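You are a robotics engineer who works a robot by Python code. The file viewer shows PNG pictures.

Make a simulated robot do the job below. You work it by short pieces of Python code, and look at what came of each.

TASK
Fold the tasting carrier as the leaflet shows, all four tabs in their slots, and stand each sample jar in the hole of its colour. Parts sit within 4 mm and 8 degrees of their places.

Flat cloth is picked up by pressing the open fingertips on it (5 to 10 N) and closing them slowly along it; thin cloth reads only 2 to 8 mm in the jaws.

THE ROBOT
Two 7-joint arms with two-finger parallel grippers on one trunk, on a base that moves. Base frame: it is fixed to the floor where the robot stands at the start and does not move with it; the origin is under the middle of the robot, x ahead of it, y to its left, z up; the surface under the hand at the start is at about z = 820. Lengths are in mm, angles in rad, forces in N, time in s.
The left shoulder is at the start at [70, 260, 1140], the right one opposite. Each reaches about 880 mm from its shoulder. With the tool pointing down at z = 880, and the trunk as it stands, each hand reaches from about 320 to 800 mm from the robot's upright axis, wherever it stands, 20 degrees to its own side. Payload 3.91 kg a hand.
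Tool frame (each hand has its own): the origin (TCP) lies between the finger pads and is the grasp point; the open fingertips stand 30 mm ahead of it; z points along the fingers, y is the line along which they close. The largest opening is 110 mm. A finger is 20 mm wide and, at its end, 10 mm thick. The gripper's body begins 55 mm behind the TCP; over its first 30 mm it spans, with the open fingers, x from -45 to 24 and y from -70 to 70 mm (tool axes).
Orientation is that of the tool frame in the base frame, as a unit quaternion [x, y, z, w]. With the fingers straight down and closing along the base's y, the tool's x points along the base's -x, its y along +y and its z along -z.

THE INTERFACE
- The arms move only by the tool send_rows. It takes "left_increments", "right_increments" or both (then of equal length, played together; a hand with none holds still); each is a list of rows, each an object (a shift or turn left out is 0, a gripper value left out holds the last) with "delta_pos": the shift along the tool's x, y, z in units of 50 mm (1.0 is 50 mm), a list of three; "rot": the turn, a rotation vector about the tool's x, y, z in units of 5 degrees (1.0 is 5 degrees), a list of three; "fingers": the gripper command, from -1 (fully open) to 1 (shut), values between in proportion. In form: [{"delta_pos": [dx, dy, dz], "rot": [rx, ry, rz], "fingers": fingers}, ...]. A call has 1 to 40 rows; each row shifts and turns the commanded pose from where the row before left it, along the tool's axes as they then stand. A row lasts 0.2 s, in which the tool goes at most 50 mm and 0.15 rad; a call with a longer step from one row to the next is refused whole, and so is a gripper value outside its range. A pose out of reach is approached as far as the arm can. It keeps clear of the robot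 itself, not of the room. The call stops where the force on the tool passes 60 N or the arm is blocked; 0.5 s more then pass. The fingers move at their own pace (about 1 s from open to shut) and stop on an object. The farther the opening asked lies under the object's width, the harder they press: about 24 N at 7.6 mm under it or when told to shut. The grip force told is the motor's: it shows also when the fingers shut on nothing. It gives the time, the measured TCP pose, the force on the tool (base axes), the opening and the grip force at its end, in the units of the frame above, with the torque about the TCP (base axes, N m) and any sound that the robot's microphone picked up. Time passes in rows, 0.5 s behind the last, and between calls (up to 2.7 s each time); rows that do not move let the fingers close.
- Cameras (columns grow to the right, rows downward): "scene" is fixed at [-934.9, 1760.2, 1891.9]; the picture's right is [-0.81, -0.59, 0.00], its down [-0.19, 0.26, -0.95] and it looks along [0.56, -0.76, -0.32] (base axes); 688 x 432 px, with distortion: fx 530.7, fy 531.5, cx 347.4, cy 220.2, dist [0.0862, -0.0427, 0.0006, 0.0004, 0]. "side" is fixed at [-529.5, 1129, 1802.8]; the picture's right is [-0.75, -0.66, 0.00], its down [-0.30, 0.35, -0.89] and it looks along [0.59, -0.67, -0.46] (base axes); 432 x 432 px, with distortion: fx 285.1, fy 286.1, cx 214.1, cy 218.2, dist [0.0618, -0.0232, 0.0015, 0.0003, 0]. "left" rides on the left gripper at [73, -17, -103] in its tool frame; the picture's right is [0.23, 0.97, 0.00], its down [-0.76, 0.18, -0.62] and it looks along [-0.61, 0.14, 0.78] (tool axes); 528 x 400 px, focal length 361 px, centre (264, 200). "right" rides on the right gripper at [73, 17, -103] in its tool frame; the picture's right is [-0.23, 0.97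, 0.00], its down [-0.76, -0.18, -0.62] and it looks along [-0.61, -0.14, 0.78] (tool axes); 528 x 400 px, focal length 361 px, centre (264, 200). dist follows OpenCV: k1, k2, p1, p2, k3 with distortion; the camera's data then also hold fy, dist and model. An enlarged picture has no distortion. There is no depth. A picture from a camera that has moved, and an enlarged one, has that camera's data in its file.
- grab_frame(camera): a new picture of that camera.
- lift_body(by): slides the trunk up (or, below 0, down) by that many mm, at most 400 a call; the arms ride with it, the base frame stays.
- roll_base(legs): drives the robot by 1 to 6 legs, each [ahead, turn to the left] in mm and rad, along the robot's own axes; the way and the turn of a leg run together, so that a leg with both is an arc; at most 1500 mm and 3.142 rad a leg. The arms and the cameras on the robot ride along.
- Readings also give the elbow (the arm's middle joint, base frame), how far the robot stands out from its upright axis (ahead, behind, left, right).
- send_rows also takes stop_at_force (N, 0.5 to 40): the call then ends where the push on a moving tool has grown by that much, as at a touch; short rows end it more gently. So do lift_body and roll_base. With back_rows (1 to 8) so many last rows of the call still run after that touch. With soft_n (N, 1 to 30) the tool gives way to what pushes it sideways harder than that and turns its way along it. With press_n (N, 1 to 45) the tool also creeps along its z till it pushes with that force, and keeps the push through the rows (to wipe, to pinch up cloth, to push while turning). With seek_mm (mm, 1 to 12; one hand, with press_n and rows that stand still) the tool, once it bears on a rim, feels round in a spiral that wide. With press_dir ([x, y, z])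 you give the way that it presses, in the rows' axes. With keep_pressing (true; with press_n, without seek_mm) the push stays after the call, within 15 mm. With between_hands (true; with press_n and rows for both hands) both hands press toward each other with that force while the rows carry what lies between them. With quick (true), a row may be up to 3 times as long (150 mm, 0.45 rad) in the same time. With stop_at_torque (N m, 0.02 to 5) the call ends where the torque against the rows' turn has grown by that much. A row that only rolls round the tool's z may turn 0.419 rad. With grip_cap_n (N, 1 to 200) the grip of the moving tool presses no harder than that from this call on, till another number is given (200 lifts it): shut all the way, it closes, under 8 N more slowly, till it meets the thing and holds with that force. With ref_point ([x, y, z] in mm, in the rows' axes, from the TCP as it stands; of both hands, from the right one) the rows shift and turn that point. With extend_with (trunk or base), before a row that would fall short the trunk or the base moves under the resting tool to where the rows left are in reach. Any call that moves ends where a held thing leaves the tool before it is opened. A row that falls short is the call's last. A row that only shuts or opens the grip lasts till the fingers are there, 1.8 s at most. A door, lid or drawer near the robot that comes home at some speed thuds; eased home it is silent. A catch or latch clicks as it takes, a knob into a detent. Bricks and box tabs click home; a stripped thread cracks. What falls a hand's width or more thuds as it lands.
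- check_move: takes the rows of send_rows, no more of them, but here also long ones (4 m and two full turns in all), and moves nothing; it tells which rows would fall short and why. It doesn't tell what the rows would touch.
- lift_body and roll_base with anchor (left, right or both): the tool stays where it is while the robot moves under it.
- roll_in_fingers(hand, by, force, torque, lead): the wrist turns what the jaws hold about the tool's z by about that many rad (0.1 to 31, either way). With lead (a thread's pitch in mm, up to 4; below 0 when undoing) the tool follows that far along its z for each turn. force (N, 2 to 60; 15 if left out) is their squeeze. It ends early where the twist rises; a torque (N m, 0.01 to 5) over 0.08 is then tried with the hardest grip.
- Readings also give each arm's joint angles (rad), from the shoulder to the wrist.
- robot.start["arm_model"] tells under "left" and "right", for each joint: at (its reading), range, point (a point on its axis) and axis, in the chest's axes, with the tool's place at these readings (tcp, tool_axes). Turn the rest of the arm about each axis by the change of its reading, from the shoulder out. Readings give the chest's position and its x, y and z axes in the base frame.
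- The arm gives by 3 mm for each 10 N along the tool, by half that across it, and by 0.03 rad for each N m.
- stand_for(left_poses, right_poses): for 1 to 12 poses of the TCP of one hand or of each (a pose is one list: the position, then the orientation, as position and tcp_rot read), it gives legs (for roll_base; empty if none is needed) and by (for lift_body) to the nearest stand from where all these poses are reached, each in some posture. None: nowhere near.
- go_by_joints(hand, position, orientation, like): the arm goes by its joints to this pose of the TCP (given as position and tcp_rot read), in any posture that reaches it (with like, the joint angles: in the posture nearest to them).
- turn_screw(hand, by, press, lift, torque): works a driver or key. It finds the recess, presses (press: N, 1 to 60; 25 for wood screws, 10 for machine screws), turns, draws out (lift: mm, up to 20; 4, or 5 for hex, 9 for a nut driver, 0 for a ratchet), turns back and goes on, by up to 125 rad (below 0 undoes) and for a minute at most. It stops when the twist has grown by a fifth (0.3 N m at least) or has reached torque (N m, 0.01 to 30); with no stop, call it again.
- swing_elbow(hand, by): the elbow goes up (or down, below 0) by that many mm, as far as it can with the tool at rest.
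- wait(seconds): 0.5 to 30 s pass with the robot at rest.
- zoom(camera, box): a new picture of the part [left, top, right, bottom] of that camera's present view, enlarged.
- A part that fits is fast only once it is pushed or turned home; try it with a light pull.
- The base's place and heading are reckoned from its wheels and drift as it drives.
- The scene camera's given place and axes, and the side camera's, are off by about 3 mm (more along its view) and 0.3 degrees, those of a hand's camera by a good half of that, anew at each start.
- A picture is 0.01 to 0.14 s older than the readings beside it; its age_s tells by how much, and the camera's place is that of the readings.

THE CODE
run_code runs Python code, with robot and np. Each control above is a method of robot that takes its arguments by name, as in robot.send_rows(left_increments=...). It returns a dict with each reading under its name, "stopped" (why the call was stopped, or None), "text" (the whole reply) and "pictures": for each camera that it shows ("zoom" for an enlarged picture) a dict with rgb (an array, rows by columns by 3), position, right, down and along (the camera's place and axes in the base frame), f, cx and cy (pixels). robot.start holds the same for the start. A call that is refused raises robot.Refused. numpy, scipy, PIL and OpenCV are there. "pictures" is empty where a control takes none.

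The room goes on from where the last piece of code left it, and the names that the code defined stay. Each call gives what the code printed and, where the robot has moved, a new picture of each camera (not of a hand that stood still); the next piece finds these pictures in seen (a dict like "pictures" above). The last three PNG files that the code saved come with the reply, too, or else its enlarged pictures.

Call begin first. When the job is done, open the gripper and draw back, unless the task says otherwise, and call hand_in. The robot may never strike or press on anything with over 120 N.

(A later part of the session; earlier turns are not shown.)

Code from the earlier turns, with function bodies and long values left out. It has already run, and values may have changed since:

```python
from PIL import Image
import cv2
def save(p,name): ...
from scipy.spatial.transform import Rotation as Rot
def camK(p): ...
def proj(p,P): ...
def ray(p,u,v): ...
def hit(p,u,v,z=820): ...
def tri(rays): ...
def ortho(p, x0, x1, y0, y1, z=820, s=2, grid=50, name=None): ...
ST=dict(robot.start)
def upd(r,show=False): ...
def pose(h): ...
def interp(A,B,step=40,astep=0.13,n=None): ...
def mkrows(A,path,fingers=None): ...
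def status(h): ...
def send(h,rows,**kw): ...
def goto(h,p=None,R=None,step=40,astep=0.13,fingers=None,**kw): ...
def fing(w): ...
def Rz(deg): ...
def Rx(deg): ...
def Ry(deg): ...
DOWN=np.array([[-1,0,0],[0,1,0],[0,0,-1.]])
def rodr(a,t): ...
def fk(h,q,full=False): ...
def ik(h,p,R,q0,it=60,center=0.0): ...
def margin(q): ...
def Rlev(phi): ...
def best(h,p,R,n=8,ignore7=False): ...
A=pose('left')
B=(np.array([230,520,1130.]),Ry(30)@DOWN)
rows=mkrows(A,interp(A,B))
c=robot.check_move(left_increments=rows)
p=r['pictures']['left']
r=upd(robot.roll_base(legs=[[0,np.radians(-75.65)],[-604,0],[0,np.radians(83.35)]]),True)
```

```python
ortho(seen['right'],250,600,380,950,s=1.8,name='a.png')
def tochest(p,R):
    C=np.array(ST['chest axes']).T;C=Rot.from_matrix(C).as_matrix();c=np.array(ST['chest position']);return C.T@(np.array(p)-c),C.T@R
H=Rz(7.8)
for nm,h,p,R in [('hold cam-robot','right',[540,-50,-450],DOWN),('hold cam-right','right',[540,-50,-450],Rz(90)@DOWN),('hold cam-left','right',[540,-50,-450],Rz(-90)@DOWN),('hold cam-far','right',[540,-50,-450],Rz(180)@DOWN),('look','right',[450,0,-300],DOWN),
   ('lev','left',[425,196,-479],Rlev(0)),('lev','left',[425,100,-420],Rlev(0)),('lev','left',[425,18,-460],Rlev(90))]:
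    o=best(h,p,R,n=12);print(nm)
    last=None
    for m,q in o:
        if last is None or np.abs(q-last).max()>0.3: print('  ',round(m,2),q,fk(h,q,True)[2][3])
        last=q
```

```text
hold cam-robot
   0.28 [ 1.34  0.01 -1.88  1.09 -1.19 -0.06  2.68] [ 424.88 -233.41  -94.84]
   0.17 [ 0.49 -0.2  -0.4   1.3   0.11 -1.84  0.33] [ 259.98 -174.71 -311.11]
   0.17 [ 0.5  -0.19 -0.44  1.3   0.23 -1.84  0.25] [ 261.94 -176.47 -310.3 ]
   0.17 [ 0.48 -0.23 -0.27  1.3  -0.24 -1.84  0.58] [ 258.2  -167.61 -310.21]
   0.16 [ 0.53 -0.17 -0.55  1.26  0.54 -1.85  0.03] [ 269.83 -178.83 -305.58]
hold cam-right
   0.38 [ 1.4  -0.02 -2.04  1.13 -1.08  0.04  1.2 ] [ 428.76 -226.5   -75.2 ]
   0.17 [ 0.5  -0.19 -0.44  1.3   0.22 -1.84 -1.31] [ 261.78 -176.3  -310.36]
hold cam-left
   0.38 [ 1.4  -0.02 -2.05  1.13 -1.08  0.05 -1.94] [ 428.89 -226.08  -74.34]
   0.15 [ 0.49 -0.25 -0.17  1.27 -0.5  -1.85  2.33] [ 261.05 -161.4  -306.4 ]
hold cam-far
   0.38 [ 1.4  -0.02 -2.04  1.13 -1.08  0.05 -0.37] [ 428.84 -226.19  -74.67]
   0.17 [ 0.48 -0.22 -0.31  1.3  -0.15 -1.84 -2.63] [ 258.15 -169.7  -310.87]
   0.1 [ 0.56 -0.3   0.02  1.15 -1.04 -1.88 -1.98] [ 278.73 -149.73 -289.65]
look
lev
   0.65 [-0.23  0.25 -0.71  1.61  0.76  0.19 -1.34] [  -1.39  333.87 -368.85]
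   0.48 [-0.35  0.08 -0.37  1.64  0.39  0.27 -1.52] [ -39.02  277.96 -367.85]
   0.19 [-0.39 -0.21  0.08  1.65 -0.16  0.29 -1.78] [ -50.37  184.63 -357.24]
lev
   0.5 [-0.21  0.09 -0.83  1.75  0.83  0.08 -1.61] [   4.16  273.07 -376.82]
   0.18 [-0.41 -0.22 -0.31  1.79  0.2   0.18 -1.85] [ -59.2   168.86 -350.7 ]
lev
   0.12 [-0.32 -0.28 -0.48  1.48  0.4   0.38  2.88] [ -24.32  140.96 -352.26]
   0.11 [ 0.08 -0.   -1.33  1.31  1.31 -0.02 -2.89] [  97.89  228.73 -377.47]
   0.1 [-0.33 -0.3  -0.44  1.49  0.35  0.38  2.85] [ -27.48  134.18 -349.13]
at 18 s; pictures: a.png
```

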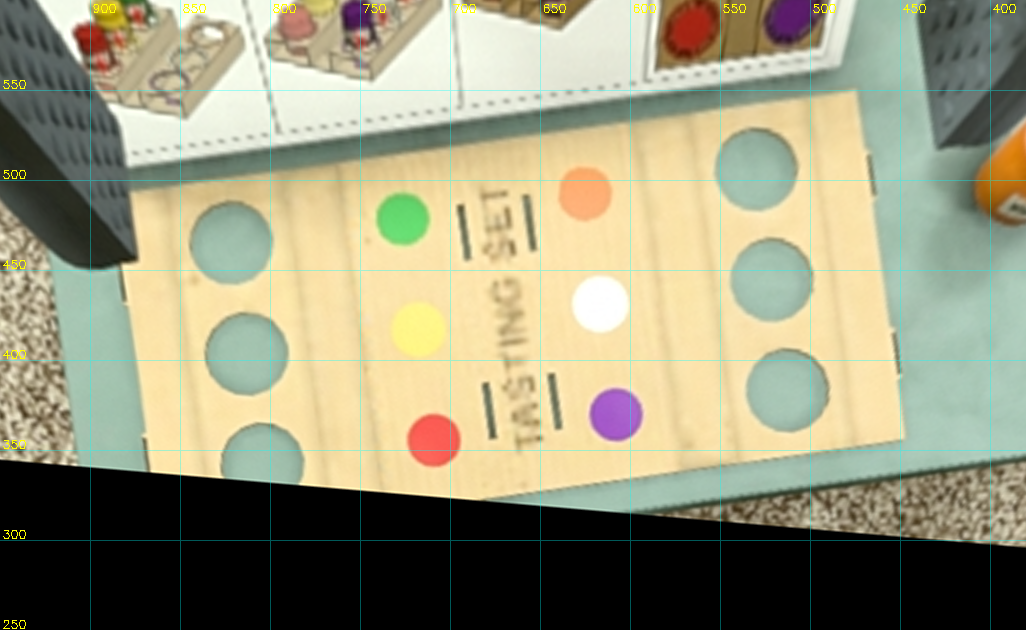

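```python
O=np.array([425,668,0.]);TH=7.8
def W(a,b,z): return O+Rz(TH)@np.array([a,b,0.])+np.array([0,0,z])
def toW(P): return (np.asarray(P)-O)@Rz(TH)
def WR(R): return Rz(TH)@R
def gj(h,p,R,like=None):
    kw={} if like is None else {'like':[float(x) for x in like]}
    return upd(robot.go_by_joints(hand=h,position=[float(x) for x in p],orientation=Rot.from_matrix(R).as_quat().tolist(),**kw))
def grab(c): return robot.grab_frame(camera=c)['pictures'][c]
def zoom(c,box): return robot.zoom(camera=c,box=[int(x) for x in box])['pictures']['zoom']
def plane(p,org,ex,ey,xr,yr,s=3,grid=10,name=None,lab=None):
    # picture: columns along ex from xr[0] to xr[1]; rows along ey from yr[0] (top) to yr[1]
    Wd=int(abs(xr[1]-xr[0])*s);Hh=int(abs(yr[1]-yr[0])*s)
    sx=np.sign(xr[1]-xr[0]);sy=np.sign(yr[1]-yr[0])
    xs=xr[0]+sx*np.arange(Wd)/s;ys=yr[0]+sy*np.arange(Hh)/s
    X,Y=np.meshgrid(xs,ys)
    P=org+X[...,None]*ex+Y[...,None]*ey
    uv=proj(p,P).astype(np.float32)
    im=cv2.remap(np.ascontiguousarray(p['rgb']).astype(np.uint8),uv[...,0],uv[...,1],cv2.INTER_CUBIC)
    raw=im.copy()
    if grid:
        lab=lab or grid
        ov=im.copy()
        for x in np.arange(np.ceil(min(xr)/grid)*grid,max(xr),grid):
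            c=int(round((x-xr[0])*sx*s));cv2.line(ov,(c,0),(c,Hh),(0,255,255),1)
            if abs(x)%lab<1e-6:
                for I in(im,ov):cv2.putText(I,str(int(x)),(c+2,12),0,0.4,(255,0,0),1)
        for y in np.arange(np.ceil(min(yr)/grid)*grid,max(yr),grid):
            r=int(round((y-yr[0])*sy*s));cv2.line(ov,(0,r),(Wd,r),(0,255,255),1)
            if abs(y)%lab<1e-6:
                for I in(im,ov):cv2.putText(I,str(int(y)),(2,r-2),0,0.4,(255,0,0),1)
        im=cv2.addWeighted(im,0.72,ov,0.28,0)
    if name: Image.fromarray(im).save(name)
    return raw
def top(p,ar=(120,-130),br=(240,-240),z=822,s=2.4,grid=20,name=None,lab=None):
    return plane(p,W(0,0,z),Rz(TH)[:,1],Rz(TH)[:,0],br,ar,s,grid,name,lab)
def sw(h):
    p,R=pose(h);R=Rz(-TH)@R
    print(h,'W',toW(p),'x',R[:,0].round(3),'z',R[:,2].round(3),'F',Rz(-TH)@np.array(ST[h+'_wrist_force']),'M',Rz(-TH)@np.array(ST[h+'_moment']),'w',ST[h+'_grip_width'],'gf',ST[h+'_grasp_force'],'q',np.array(ST[h+'_joint angles']))
r=gj('right',W(-60,-150,1050),WR(Rz(90)@DOWN),like=[1.7,0,-2.0,1.4,-1.1,0.3,1.2]);sw('right')
P1=grab('right');top(P1,name='a.png');
```

```text
right W [ -60.41 -149.99 1050.4 ] x [ 0. -1. -0.] z [ 0.  0. -1.] F [-0.04 -0.3   1.  ] M [ 0.02 -0.    0.03] w 109.8 gf 0.0 q [ 1.89  0.33 -2.03  1.81 -1.15  0.21  1.47]
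at 23 s; pictures: scene, right, side, a.png
```

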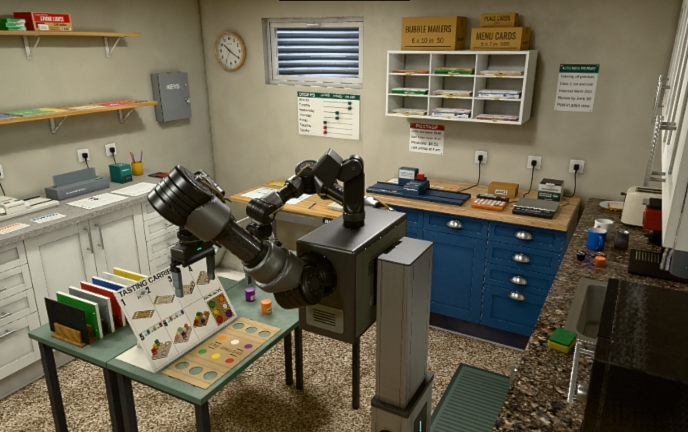

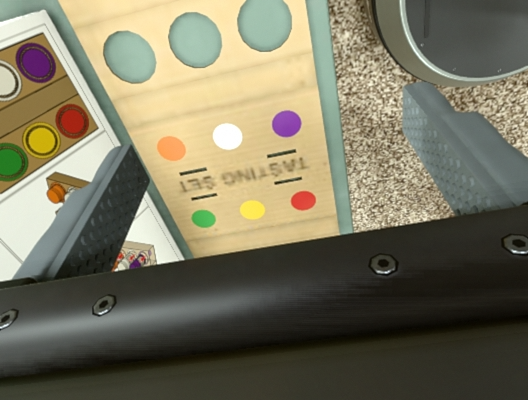

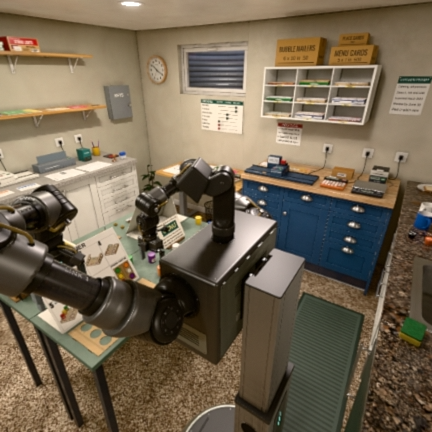

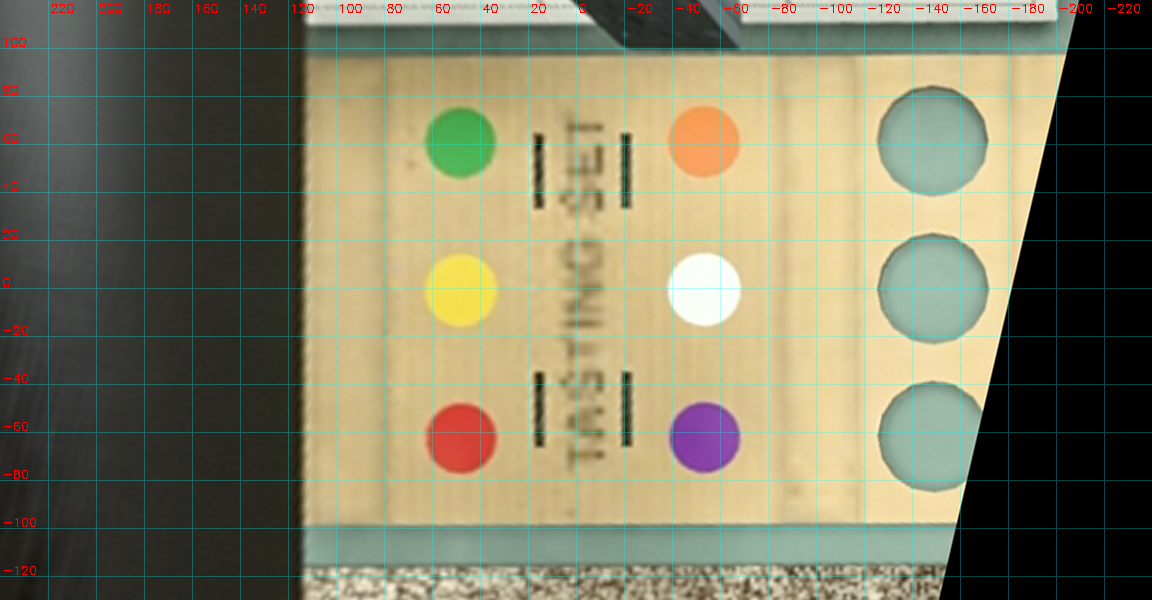

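```python
RH=WR(Rz(90)@DOWN)
V={}
for nm,b in[('c',-10),('l',170),('r',-170)]:
    goto('right',W(-20,b,940),RH,step=35);sw('right')
    V[nm]=zoom('right',[110,0,420,235])
top(V['c'],(110,-130),(100,-100),s=4,grid=10,lab=20,name='a.png')
top(V['l'],(110,-130),(270,70),s=4,grid=10,lab=20,name='b.png')
top(V['r'],(110,-130),(-70,-270),s=4,grid=10,lab=20,name='c.png');
```

```text
right W [-19.63 -12.15 938.3 ] x [-0.   -1.    0.01] z [-0.   -0.01 -1.  ] F [ 0.37  0.45 -0.6 ] M [ 0.01 -0.   -0.02] w 109.8 gf 0.0 q [ 1.63 -0.1  -2.11  1.23 -1.08  0.23  1.38]
right W [-20.9   92.09 941.5 ] x [-0. -1. -0.] z [-0.  0. -1.] F [ 0.74 -0.5   0.9 ] M [ 0.02 -0.02  0.01] w 109.8 gf 0.0 q [ 1.51 -0.41 -1.98  0.7  -1.26  0.25  1.17]
right W [ -18.05 -166.39  940.6 ] x [ 0. -1. -0.] z [ 0.01  0.   -1.  ] F [ 0.57 -0.28 -0.5 ] M [ 0.01 -0.01  0.04] w 109.8 gf 0.0 q [ 1.58  0.33 -1.95  1.5  -1.19  0.03  1.19]
at 28 s; pictures: scene, right, side, a.png, b.png, c.png
```

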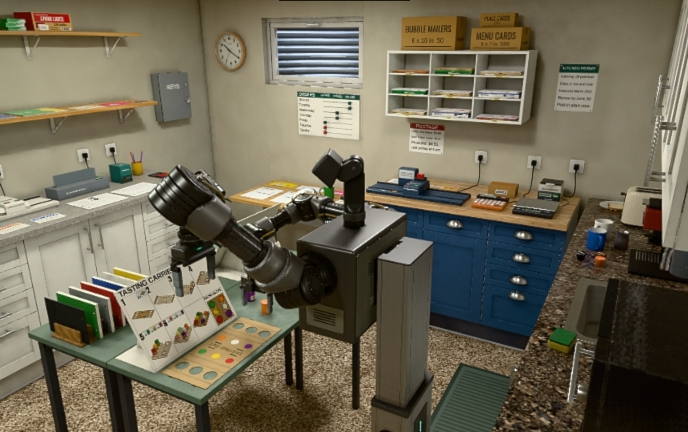

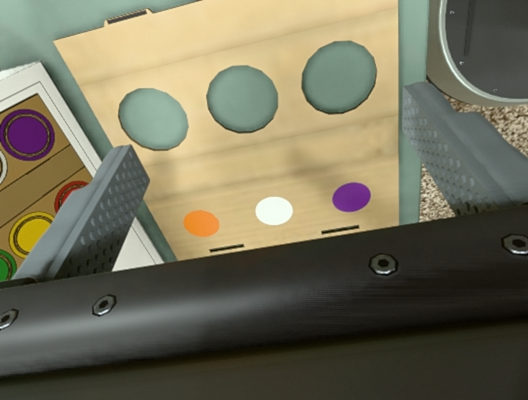

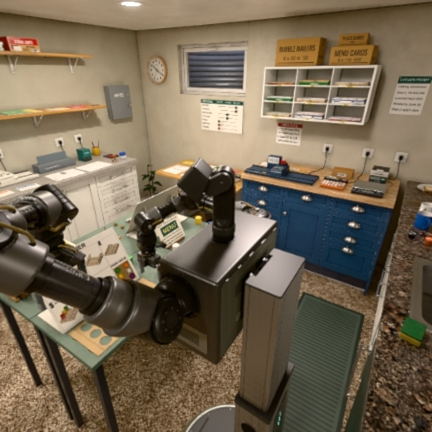

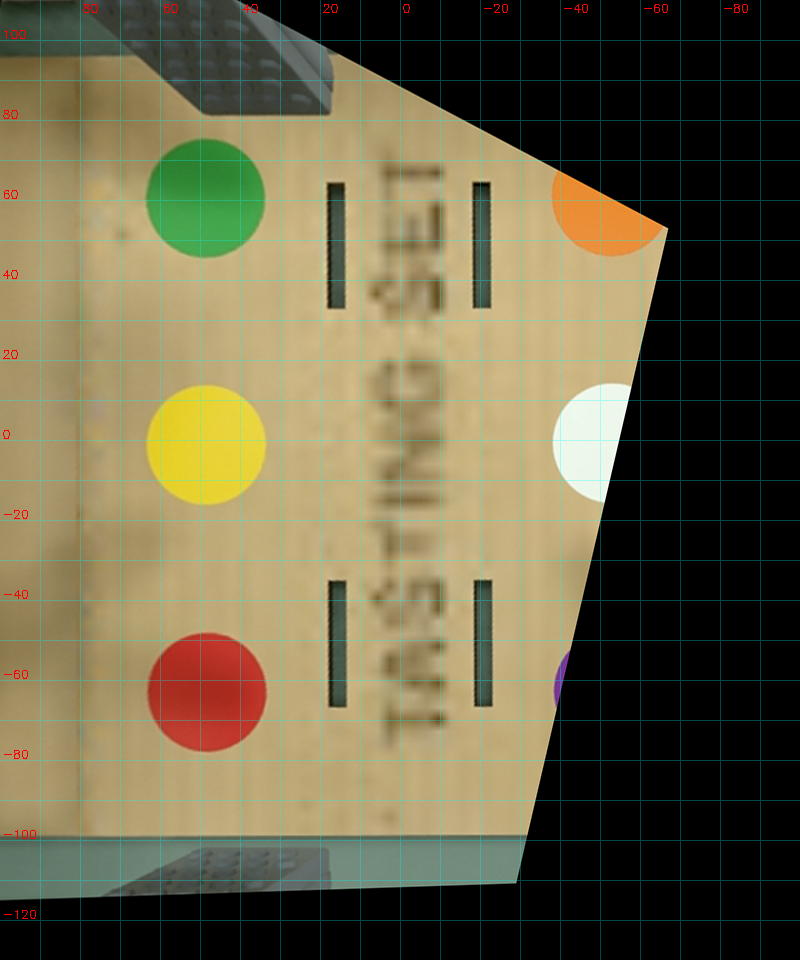

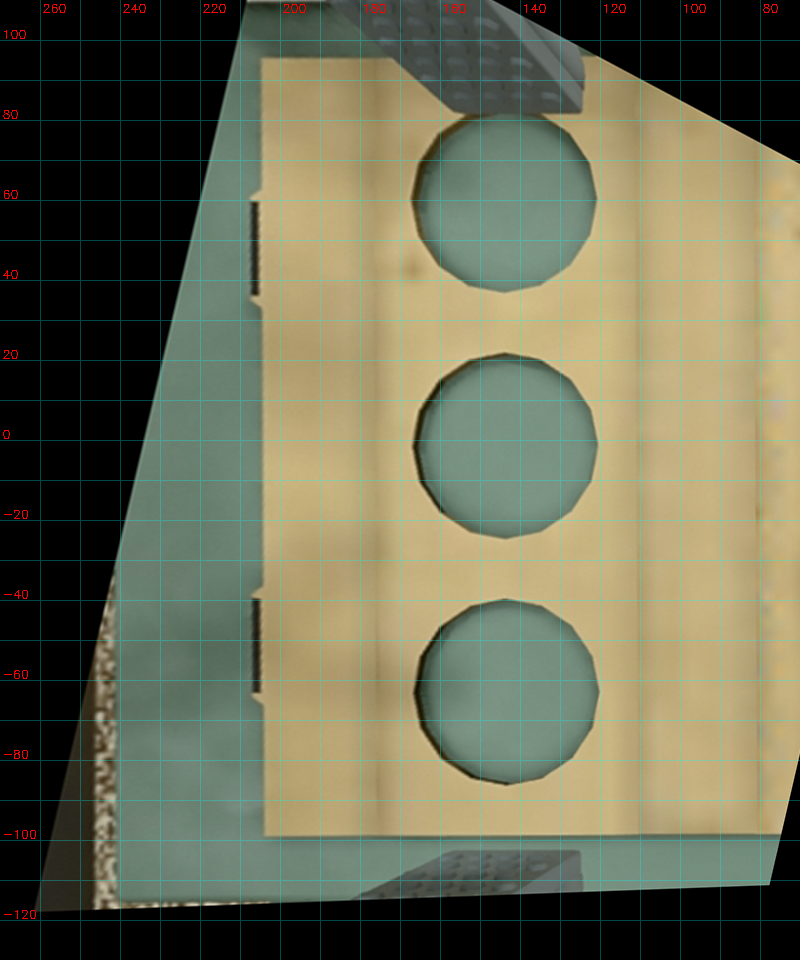

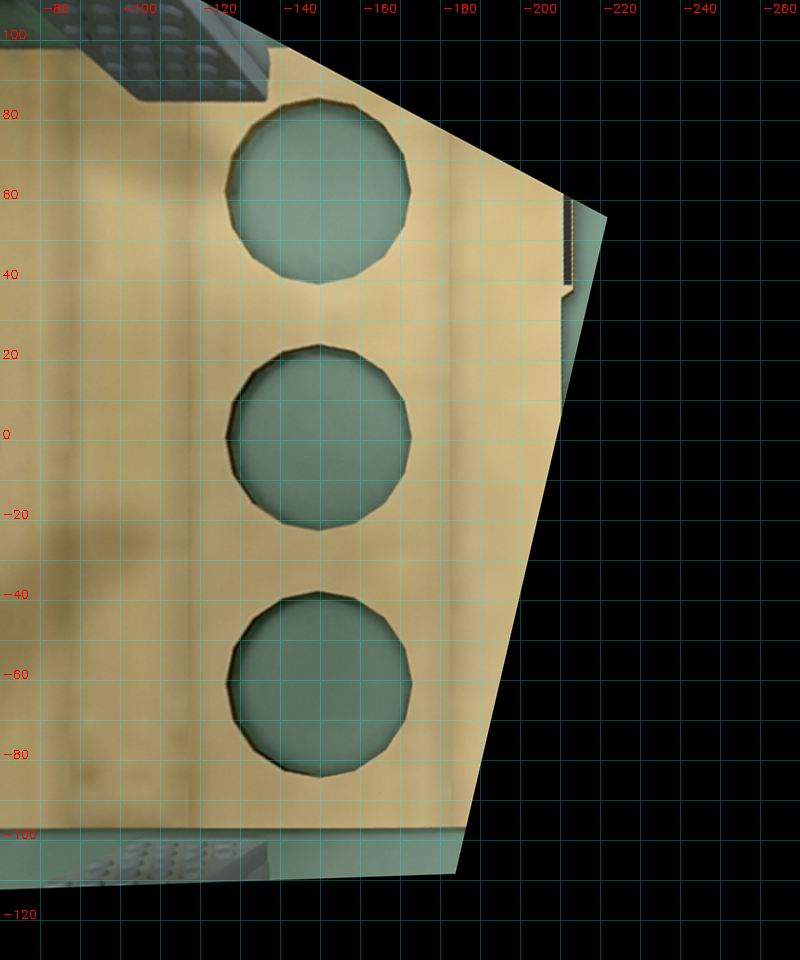

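```python
def fix(h,p,R,n=2,tol=0.4,**kw):
    for i in range(n):
        A=pose(h)
        if np.linalg.norm(A[0]-p)<tol and np.linalg.norm(Rot.from_matrix(A[1].T@R).as_rotvec())<0.004: break
        goto(h,p,R,**kw)
def shift(h,dW,step=1.0,fingers=None,**kw):
    A=pose(h);d=Rz(TH)@np.array(dW,float)
    return send(h,mkrows(A,interp(A,(A[0]+d,A[1]),step=step),fingers),**kw)
save(zoom('right',[80,0,180,60]),'a.png')
goto('right',W(-1,-2.3,880),RH,fingers=fing(70));fix('right',W(-1,-2.3,860),RH);sw('right')
r=shift('right',[0,0,-16],step=0.6,stop_at_force=3);sw('right');print(r['text'])
```

```text
right W [ -2.08  -0.42 860.8 ] x [ 0. -1.  0.] z [-0. -0. -1.] F [0.82 0.09 0.3 ] M [-0.04 -0.02  0.01] w 70.0 gf 0.1 q [ 1.39 -0.18 -2.02  0.84 -1.14  0.13  1.1 ]
STOPPED: stopped in row 13 (right hand): the force on the tool changed by as much as was asked; the commanded pose now lies on the row's line, as far along as the tool got
right W [ -1.85  -2.47 853.5 ] x [ 0. -1.  0.] z [ 0. -0. -1.] F [-0.71 -0.    1.2 ] M [-0.01 -0.02  0.01] w 69.9 gf 0.1 q [ 1.37 -0.19 -2.03  0.81 -1.13  0.13  1.09]
clock: 34.2
left_position: [190.2, 935.5, 1272.8]
left_tcp_rot: [-0.074, 0.997, -0.001, 0.001]
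left_wrist_force: [-0.3, -0.7, 0.4]
left_moment: [-0.02, 0.0, 0.02]
left_grip_width: 110.1
left_grasp_force: 0.1
left_joint angles: [-0.394, 2.452, 0.838, 2.265, -1.133, 0.721, 2.985]
left_elbow: [-8.2, 1093.4, 1571.7]
right_position: [423.5, 665.3, 853.5]
right_tcp_rot: [0.754, -0.657, 0.002, 0.001]
right_wrist_force: [-0.7, -0.1, 1.2]
right_moment: [-0.01, -0.02, 0.01]
right_grip_width: 69.9
right_grasp_force: 0.1
right_joint angles: [1.374, -0.194, -2.032, 0.813, -1.131, 0.134, 1.089]
right_elbow: [301.5, 488.3, 1213.4]
right joints allow a turn about the tool's z of: [3.142, -4.538]
trunk travel left (down, up): [-810.0, 130.0]
robot x, y, heading: [-142.2, 584.3, 0.14]
stands out: [629.0, 284.0, 564.0, 327.0]
chest position: [-143.2, 587.1, 1299.0]
chest axes: [[0.9899, 0.1416, -0.0001], [-0.1416, 0.9899, -0.0002], [0.0001, 0.0003, 1.0]]
stopped in row 13 (right hand): the force on the tool changed by as much as was asked; the commanded pose now lies on the row's line, as far along as the tool got
at 34 s; pictures: scene, right, side, a.png
```

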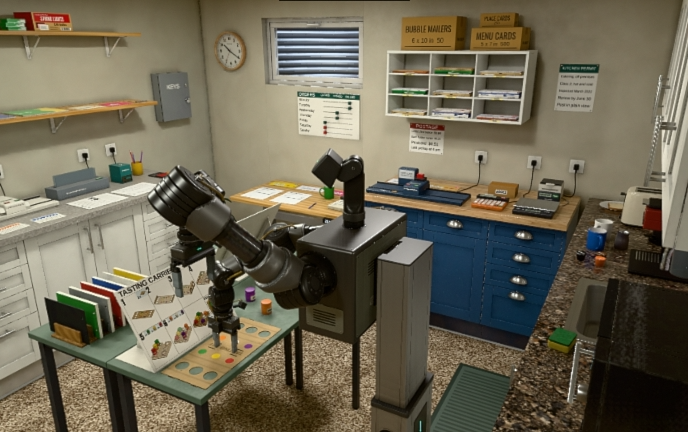

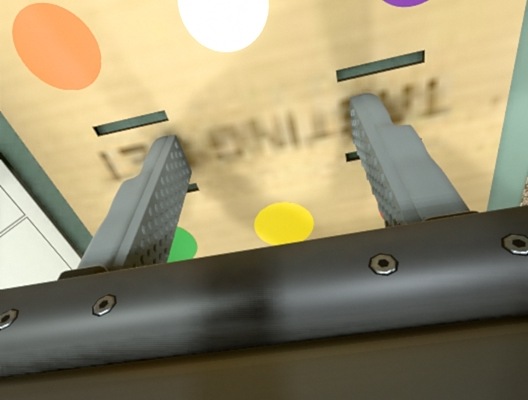

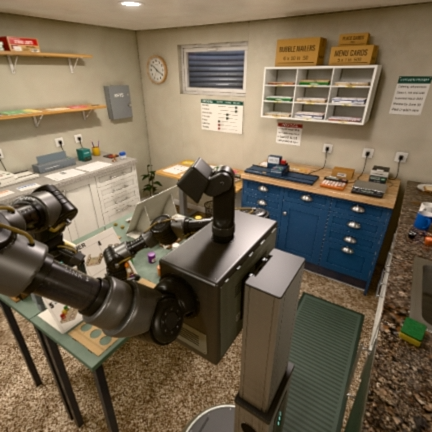

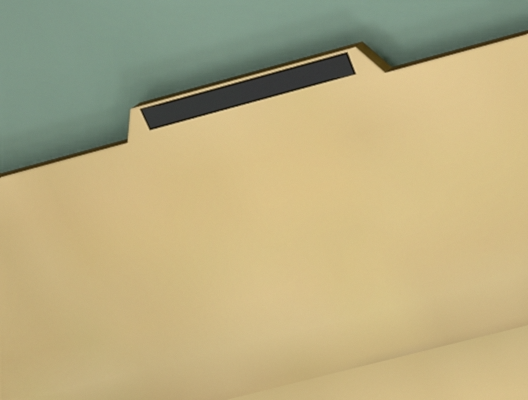

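```python
def still(h,n=3,**kw): return send(h,[{} if False else {'delta_pos':[0,0,0]} for _ in range(n)],**kw)
B0=grab('right')
r=still('right',4,press_n=6);sw('right')
r=shift('right',[-12,0,0],step=1.5,press_n=6);sw('right')
top(grab('right'),(110,-140),(100,-100),z=823,s=3,grid=10,lab=20,name='a.png');
```

```text
right W [ -1.52  -1.51 853.4 ] x [ 0. -1.  0.] z [ 0. -0. -1.] F [-0.22 -1.59  6.1 ] M [-0.03 -0.02 -0.01] w 70.0 gf 0.0 q [ 1.37 -0.19 -2.03  0.81 -1.13  0.13  1.09]
right W [-12.22  -1.56 853.1 ] x [-0. -1.  0.] z [ 0.  0. -1.] F [1.99 0.53 6.6 ] M [0.01 0.07 0.03] w 69.6 gf 0.0 q [ 1.37 -0.16 -2.    0.9  -1.14  0.08  1.13]
at 37 s; pictures: scene, right, side, a.png
```

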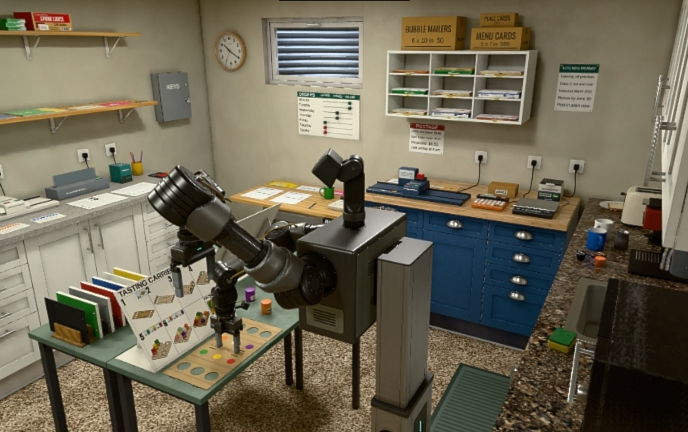

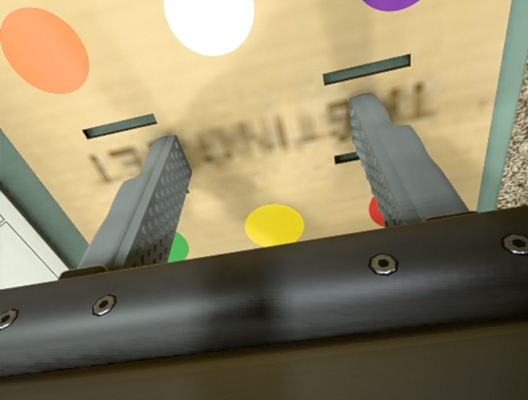

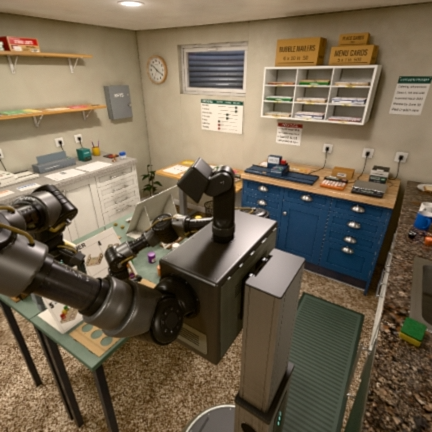

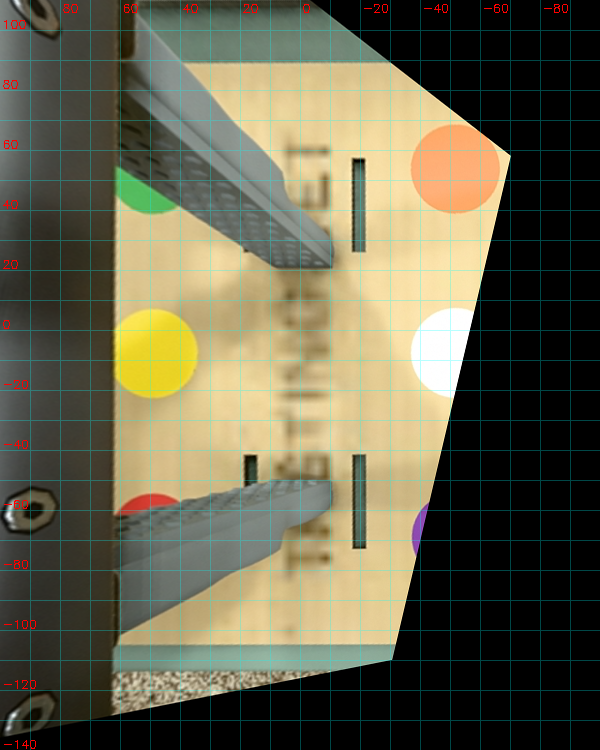

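```python
r=still('right',3,press_n=9)
r=shift('right',[-30,0,0],step=2,press_n=9);sw('right')
top(grab('right'),(80,-170),(100,-100),z=823,s=3,grid=10,lab=20,name='a.png');
```

```text
right W [-44.31   0.01 853.5 ] x [-0. -1.  0.] z [ 0.  0. -1.] F [ 2.29 -0.21  8.4 ] M [0.   0.01 0.03] w 69.6 gf 0.1 q [ 1.37 -0.1  -1.96  1.09 -1.16 -0.02  1.24]
at 42 s; pictures: scene, right, side, a.png
```

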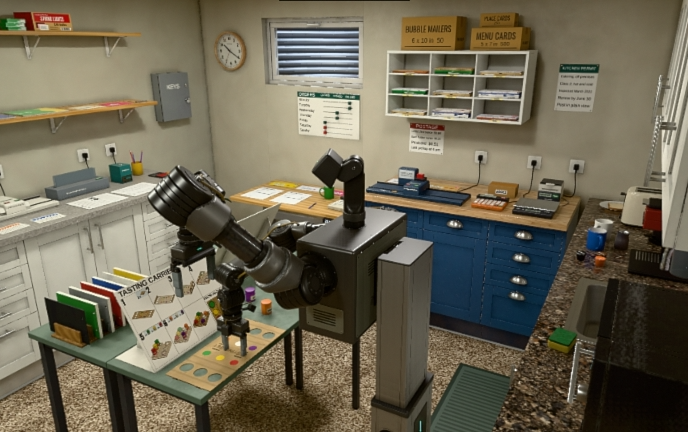

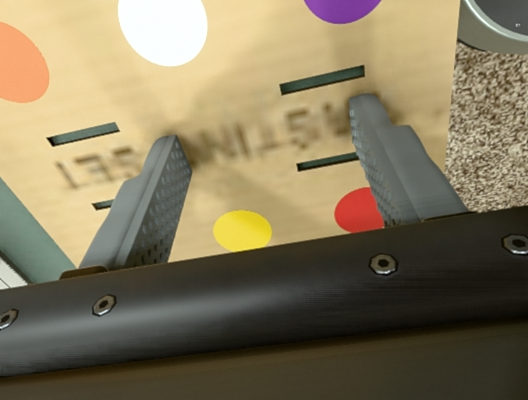

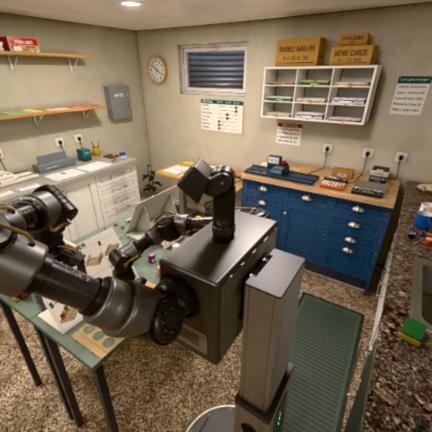

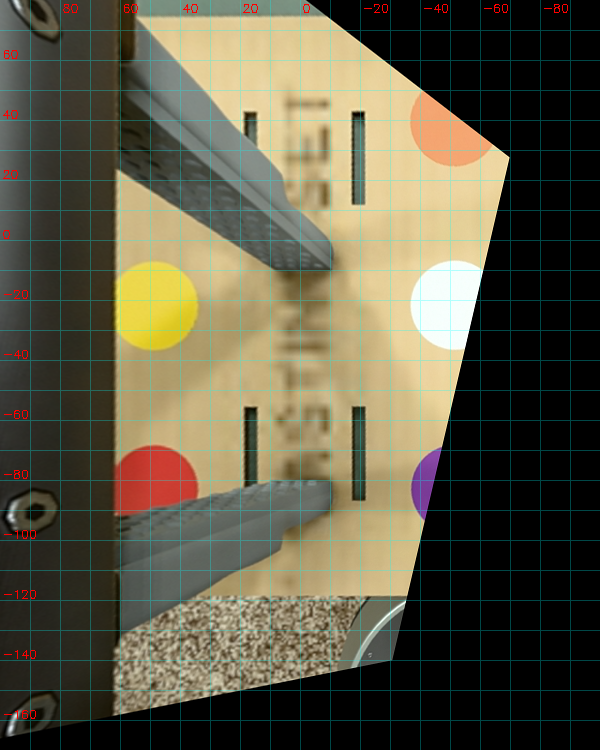

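```python
shift('right',[0,0,8],step=4);shift('right',[42,0,0],step=15)
r=shift('right',[0,0,-9],step=0.8,stop_at_force=3)
r=still('right',3,press_n=7)
r=shift('right',[-42,0,0],step=2,press_n=7);sw('right')
top(grab('right'),(80,-170),(100,-100),z=823,s=3,grid=10,lab=20,name='a.png');
```

```text
STOPPED: stopped in row 10 (right hand): the force on the tool changed by as much as was asked; the commanded pose now lies on the row's line, as far along as the tool got
right W [-44.49  -0.57 853.1 ] x [-0. -1.  0.] z [-0. -0. -1.] F [2.29 0.49 5.6 ] M [ 0.02 -0.01 -0.04] w 69.4 gf 0.1 q [ 1.36 -0.1  -1.93  1.09 -1.18 -0.03  1.23]
at 52 s; pictures: scene, side, a.png
```

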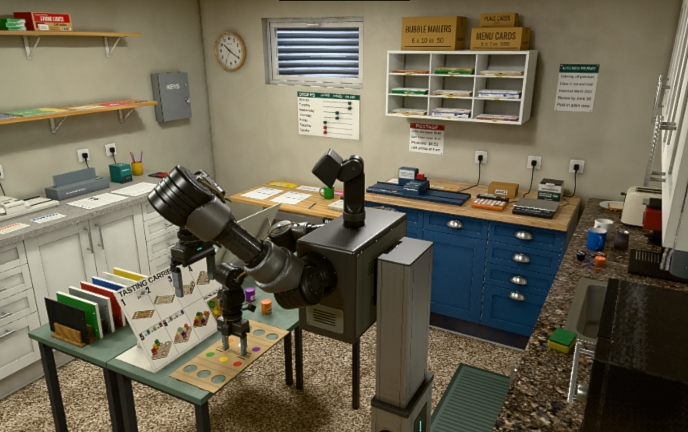

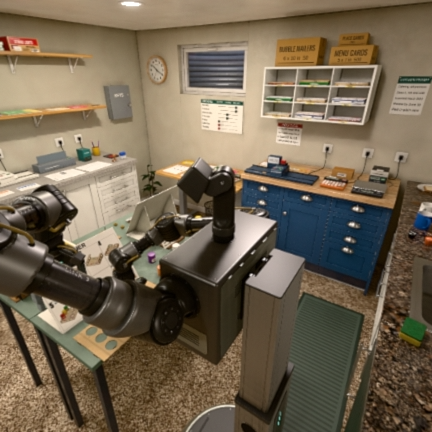

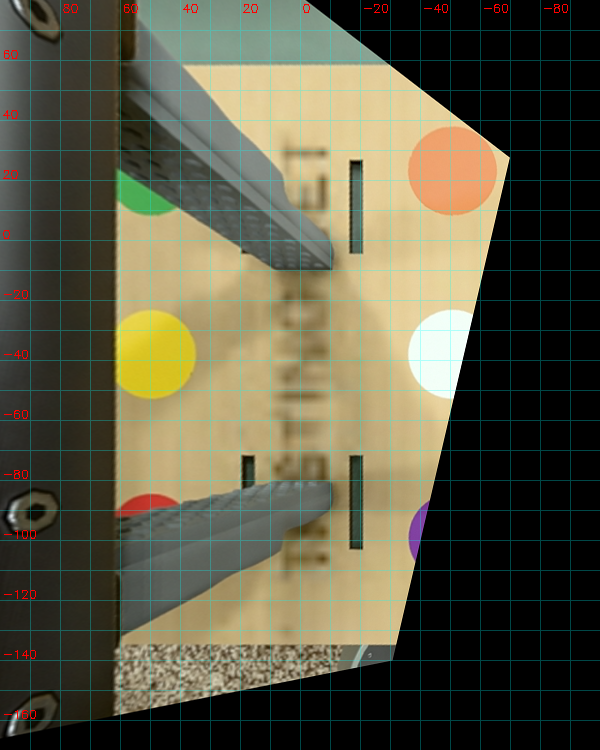

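```python
r=shift('right',[-19,0,0],step=2,press_n=7);sw('right')
top(grab('right'),(80,-170),(100,-100),z=823,s=3,grid=10,lab=20,name='a.png');
def LEV(phi): return WR(Rlev(phi))
def solve(h,p,R,n=10,near=None):
    pc,Rc=tochest(p,R);o=best(h,pc,Rc,n=n)
    if near is not None:
        q,e=ik(h,pc,Rc,near,center=0.1); 
        if e<3e-3: return q
    return o[0][1] if o else None
def jpath(h,q1):
    q0=np.array(ST[h+'_joint angles']);C=np.array(ST['chest axes']).T;c=np.array(ST['chest position'])
    for t in np.linspace(0,1,7):
        p,Q,pts,_=fk(h,q0+(q1-q0)*t,True)
        print('  tip',toW(C@(p+30*Q[:,2])+c).round(),'wrist',toW(C@pts[5]+c).round(),'elbow',toW(C@pts[3]+c).round())
pp=W(-170,330,1000);q=solve('left',pp,LEV(0),near=[-0.5,0.25,-0.71,2.1,0.76,0.19,-1.34]);print(q);jpath('left',q)
```

```text
right W [-62.91  -0.97 852.6 ] x [-0. -1.  0.] z [ 0.  0. -1.] F [ 2.34 -0.62  6.5 ] M [ 0.03 -0.01  0.  ] w 69.5 gf 0.0 q [ 1.35 -0.07 -1.91  1.19 -1.19 -0.08  1.29]
[-0.43  0.65 -0.43  2.29  0.67 -0.23 -1.32]
  tip [-209.  298. 1247.] wrist [-212.  298. 1467.] elbow [-386.  482. 1576.]
  tip [-182.  294. 1201.] wrist [-206.  382. 1402.] elbow [-413.  565. 1497.]
  tip [-156.  286. 1172.] wrist [-218.  439. 1317.] elbow [-449.  618. 1397.]
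  tip [-131.  288. 1153.] wrist [-245.  463. 1223.] elbow [-493.  636. 1287.]
  tip [-114.  307. 1127.] wrist [-281.  450. 1131.] elbow [-539.  617. 1179.]
  tip [-115.  330. 1077.] wrist [-321.  404. 1054.] elbow [-583.  562. 1082.]
  tip [-140.  330. 1000.] wrist [-360.  330. 1000.] elbow [-620.  477. 1007.]
at 54 s; pictures: scene, right, side, a.png
```

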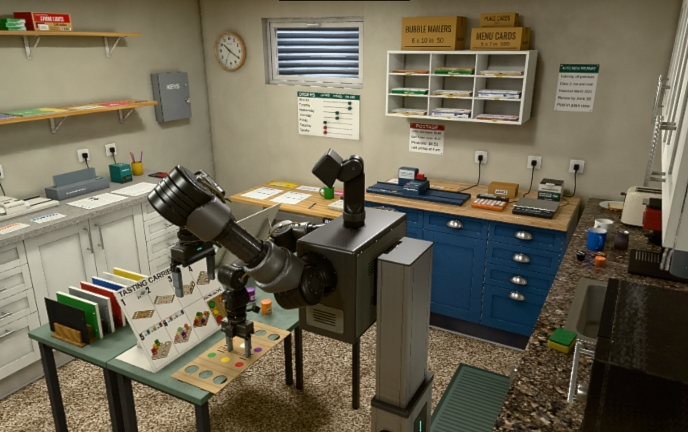

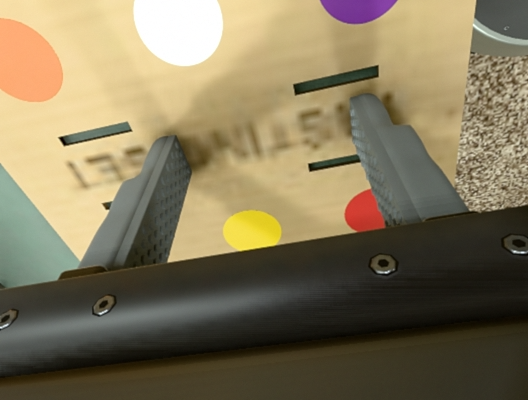

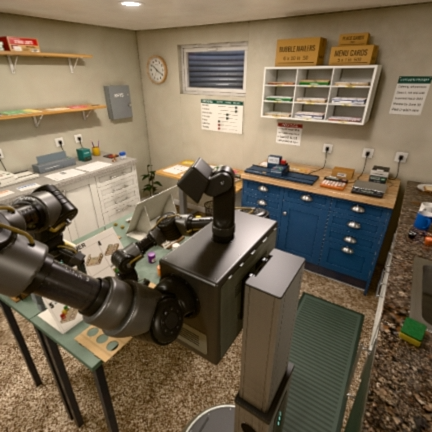

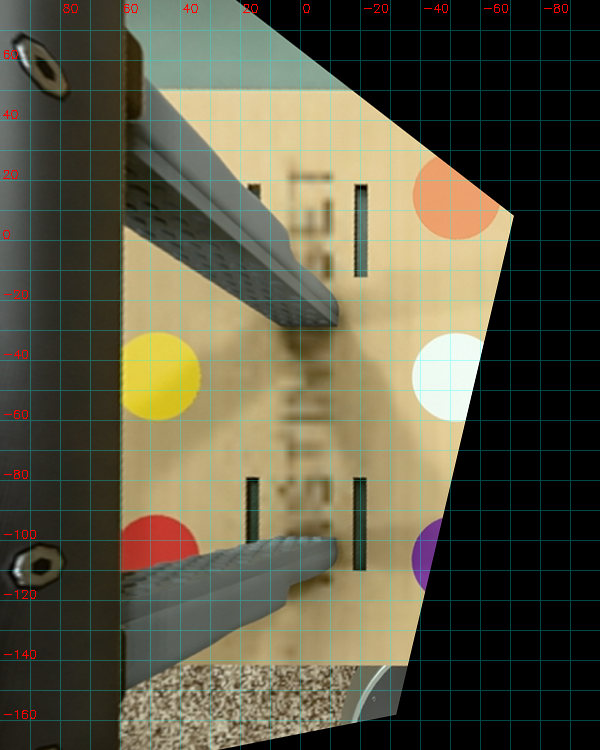

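```python
shift('right',[0,0,8],step=4);shift('right',[20,-4,0],step=10)
r=shift('right',[0,0,-9],step=0.8,stop_at_force=3)
r=still('right',8,press_n=22,keep_pressing=True);sw('right')
r=gj('left',pp,LEV(0),like=q);sw('left');sw('right')
```

```text
STOPPED: stopped in row 12 (right hand): the force on the tool changed by as much as was asked; the commanded pose now lies on the row's line, as far along as the tool got
right W [-44.42  -4.51 853.6 ] x [-0. -1.  0.] z [-0. -0. -1.] F [-1.32 -2.24 20.7 ] M [-0.07  0.07 -0.02] w 70.2 gf 0.1 q [ 1.35 -0.09 -1.92  1.08 -1.18 -0.04  1.21]
Traceback (most recent call last):
  File "code19", line 5, in <module>
    r=gj('left',pp,LEV(0),like=q);sw('left');sw('right')
  File "code12", line 8, in gj
    return upd(robot.go_by_joints(hand=h,position=[float(x) for x in p],orientation=Rot.from_matrix(R).as_quat().tolist(),**kw))
               ~~~~~~~~~~~~~~~~~~^^^^^^^^^^^^^^^^^^^^^^^^^^^^^^^^^^^^^^^^^^^^^^^^^^^^^^^^^^^^^^^^^^^^^^^^^^^^^^^^^^^^^^^^^^^^^^
Refused: it found no way there; nothing moved
at 60 s; pictures: scene, right, side
```

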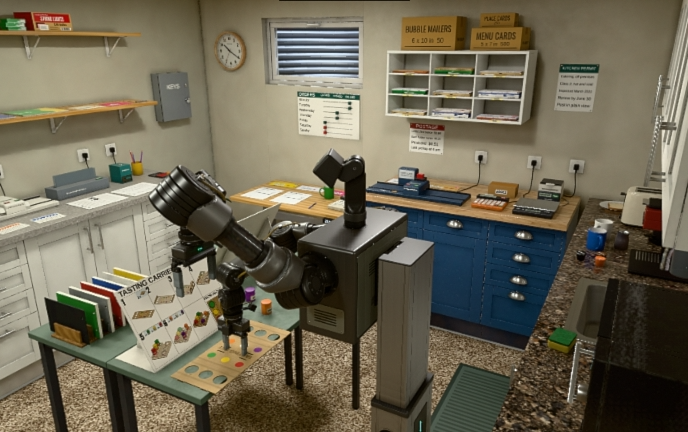

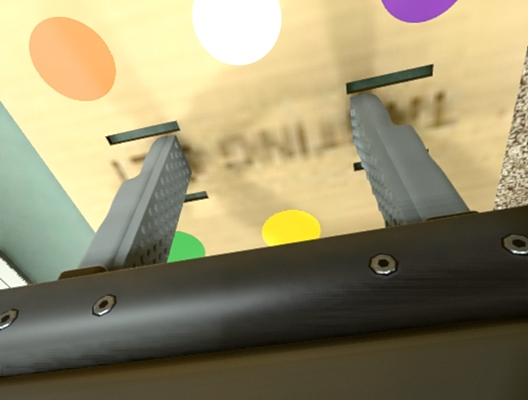

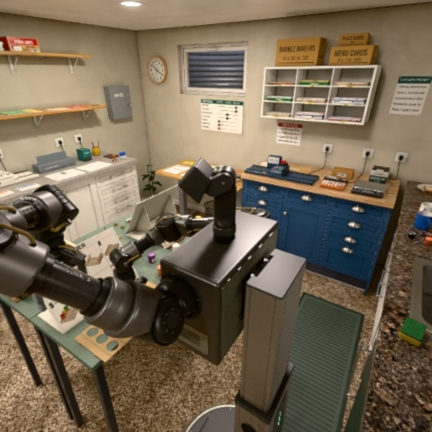

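```python
def qpose(h,q):
    C=Rot.from_matrix(np.array(ST['chest axes']).T).as_matrix();c=np.array(ST['chest position']);p,Q=fk(h,q);return C@p+c,C@Q
def gjs(h,q1,n=3,final=None):
    q0=np.array(ST[h+'_joint angles'])
    for t in np.arange(1,n+1)/n:
        qq=q0+(q1-q0)*t;p,R=qpose(h,qq)
        if t==1 and final is not None:p,R=final
        try: r=gj(h,p,R,like=qq)
        except robot.Refused as e: print('refused at',t,e);return False
        if r.get('stopped'):return False
    return True
print(gjs('left',q,3,(pp,LEV(0))));sw('left');sw('right')
```

```text
True
left W [-170.42  329.07  999.2 ] x [0. 1. 0.] z [ 1. -0.  0.] F [-0.13 -0.18  0.5 ] M [0.03 0.02 0.01] w 110.1 gf 0.0 q [-0.45  0.66 -0.44  2.3   0.69 -0.21 -1.34]
right W [-44.3   -4.33 853.5 ] x [-0. -1.  0.] z [-0. -0. -1.] F [-0.89 -2.1  22.7 ] M [-0.04  0.16 -0.05] w 70.2 gf 0.1 q [ 1.35 -0.09 -1.92  1.08 -1.18 -0.04  1.21]
at 68 s; pictures: scene, left, side
```

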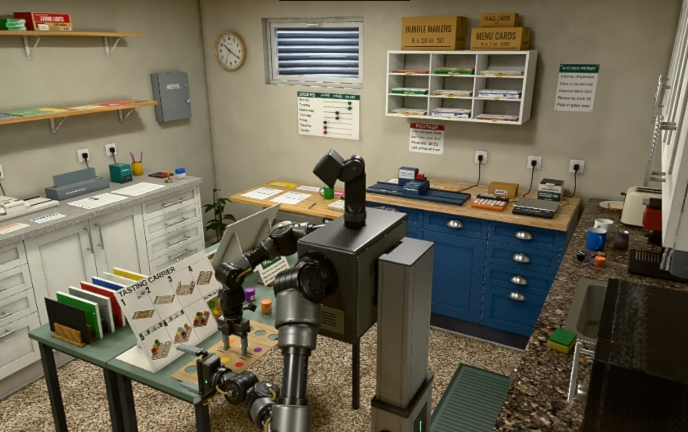

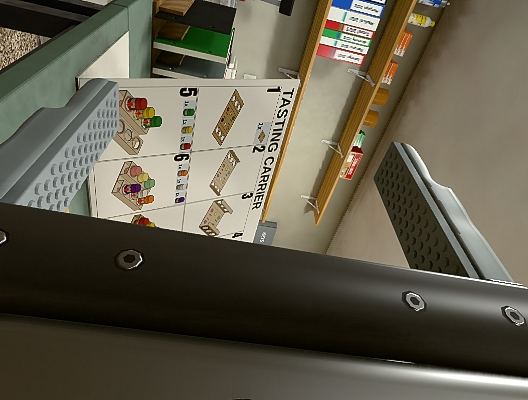

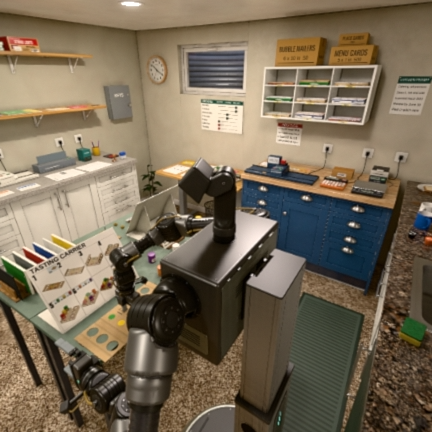

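```python
z=zoom('left',[85,70,310,240]);Image.fromarray(np.rot90(z['rgb'].astype(np.uint8),1)).save('a.png')
CMD={'left':(pp.copy(),LEV(0))}
def cpath(h,path,fingers=None,**kw):
    rows=mkrows(CMD[h],path,fingers);r=None
    for i in range(0,len(rows),40):
        r=upd(robot.send_rows(**{h+'_increments':rows[i:i+40]},**kw))
        if r.get('stopped'):
            CMD[h]=pose(h);return r
        CMD[h]=path[min(i+40,len(rows))-1]
        t=r['text']
        for l in t.split('\n'):
            if ': [' not in l and not l.startswith(('clock','left_gr','right_gr')): print('  >',l)
    return r
def cgo(h,p=None,R=None,step=35,astep=0.13,fingers=None,**kw):
    A=CMD[h];B=(A[0] if p is None else np.array(p,float),A[1] if R is None else R)
    return cpath(h,interp(A,B,step,astep),fingers,**kw)
def front(p,a,br=(230,60),zr=(910,800),s=6,grid=10,name=None,lab=None):
    return plane(p,W(a,0,0),Rz(TH)[:,1],np.array([0,0,1.]),br,zr,s,grid,name,lab)
cgo('left',W(-195,192,900),fingers=fing(30));cgo('left',W(-195,192,822),step=20);sw('left')
z=zoom('left',[130,20,400,230]);save(z,'b.png');front(z,-142.5,(240,130),(860,790),s=8,name='c.png');
```

```text
> right_still pressing with: 22
  > right_still pressing with: 22
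left W [-194.91  193.04  819.7 ] x [-0.  1.  0.] z [1. 0. 0.] F [-0.72  0.6   0.2 ] M [0.03 0.01 0.01] w 30.1 gf 0.0 q [-0.37  0.23 -0.65  1.68  0.71  0.28 -1.41]
at 71 s; pictures: scene, left, side, a.png, b.png, c.png
```

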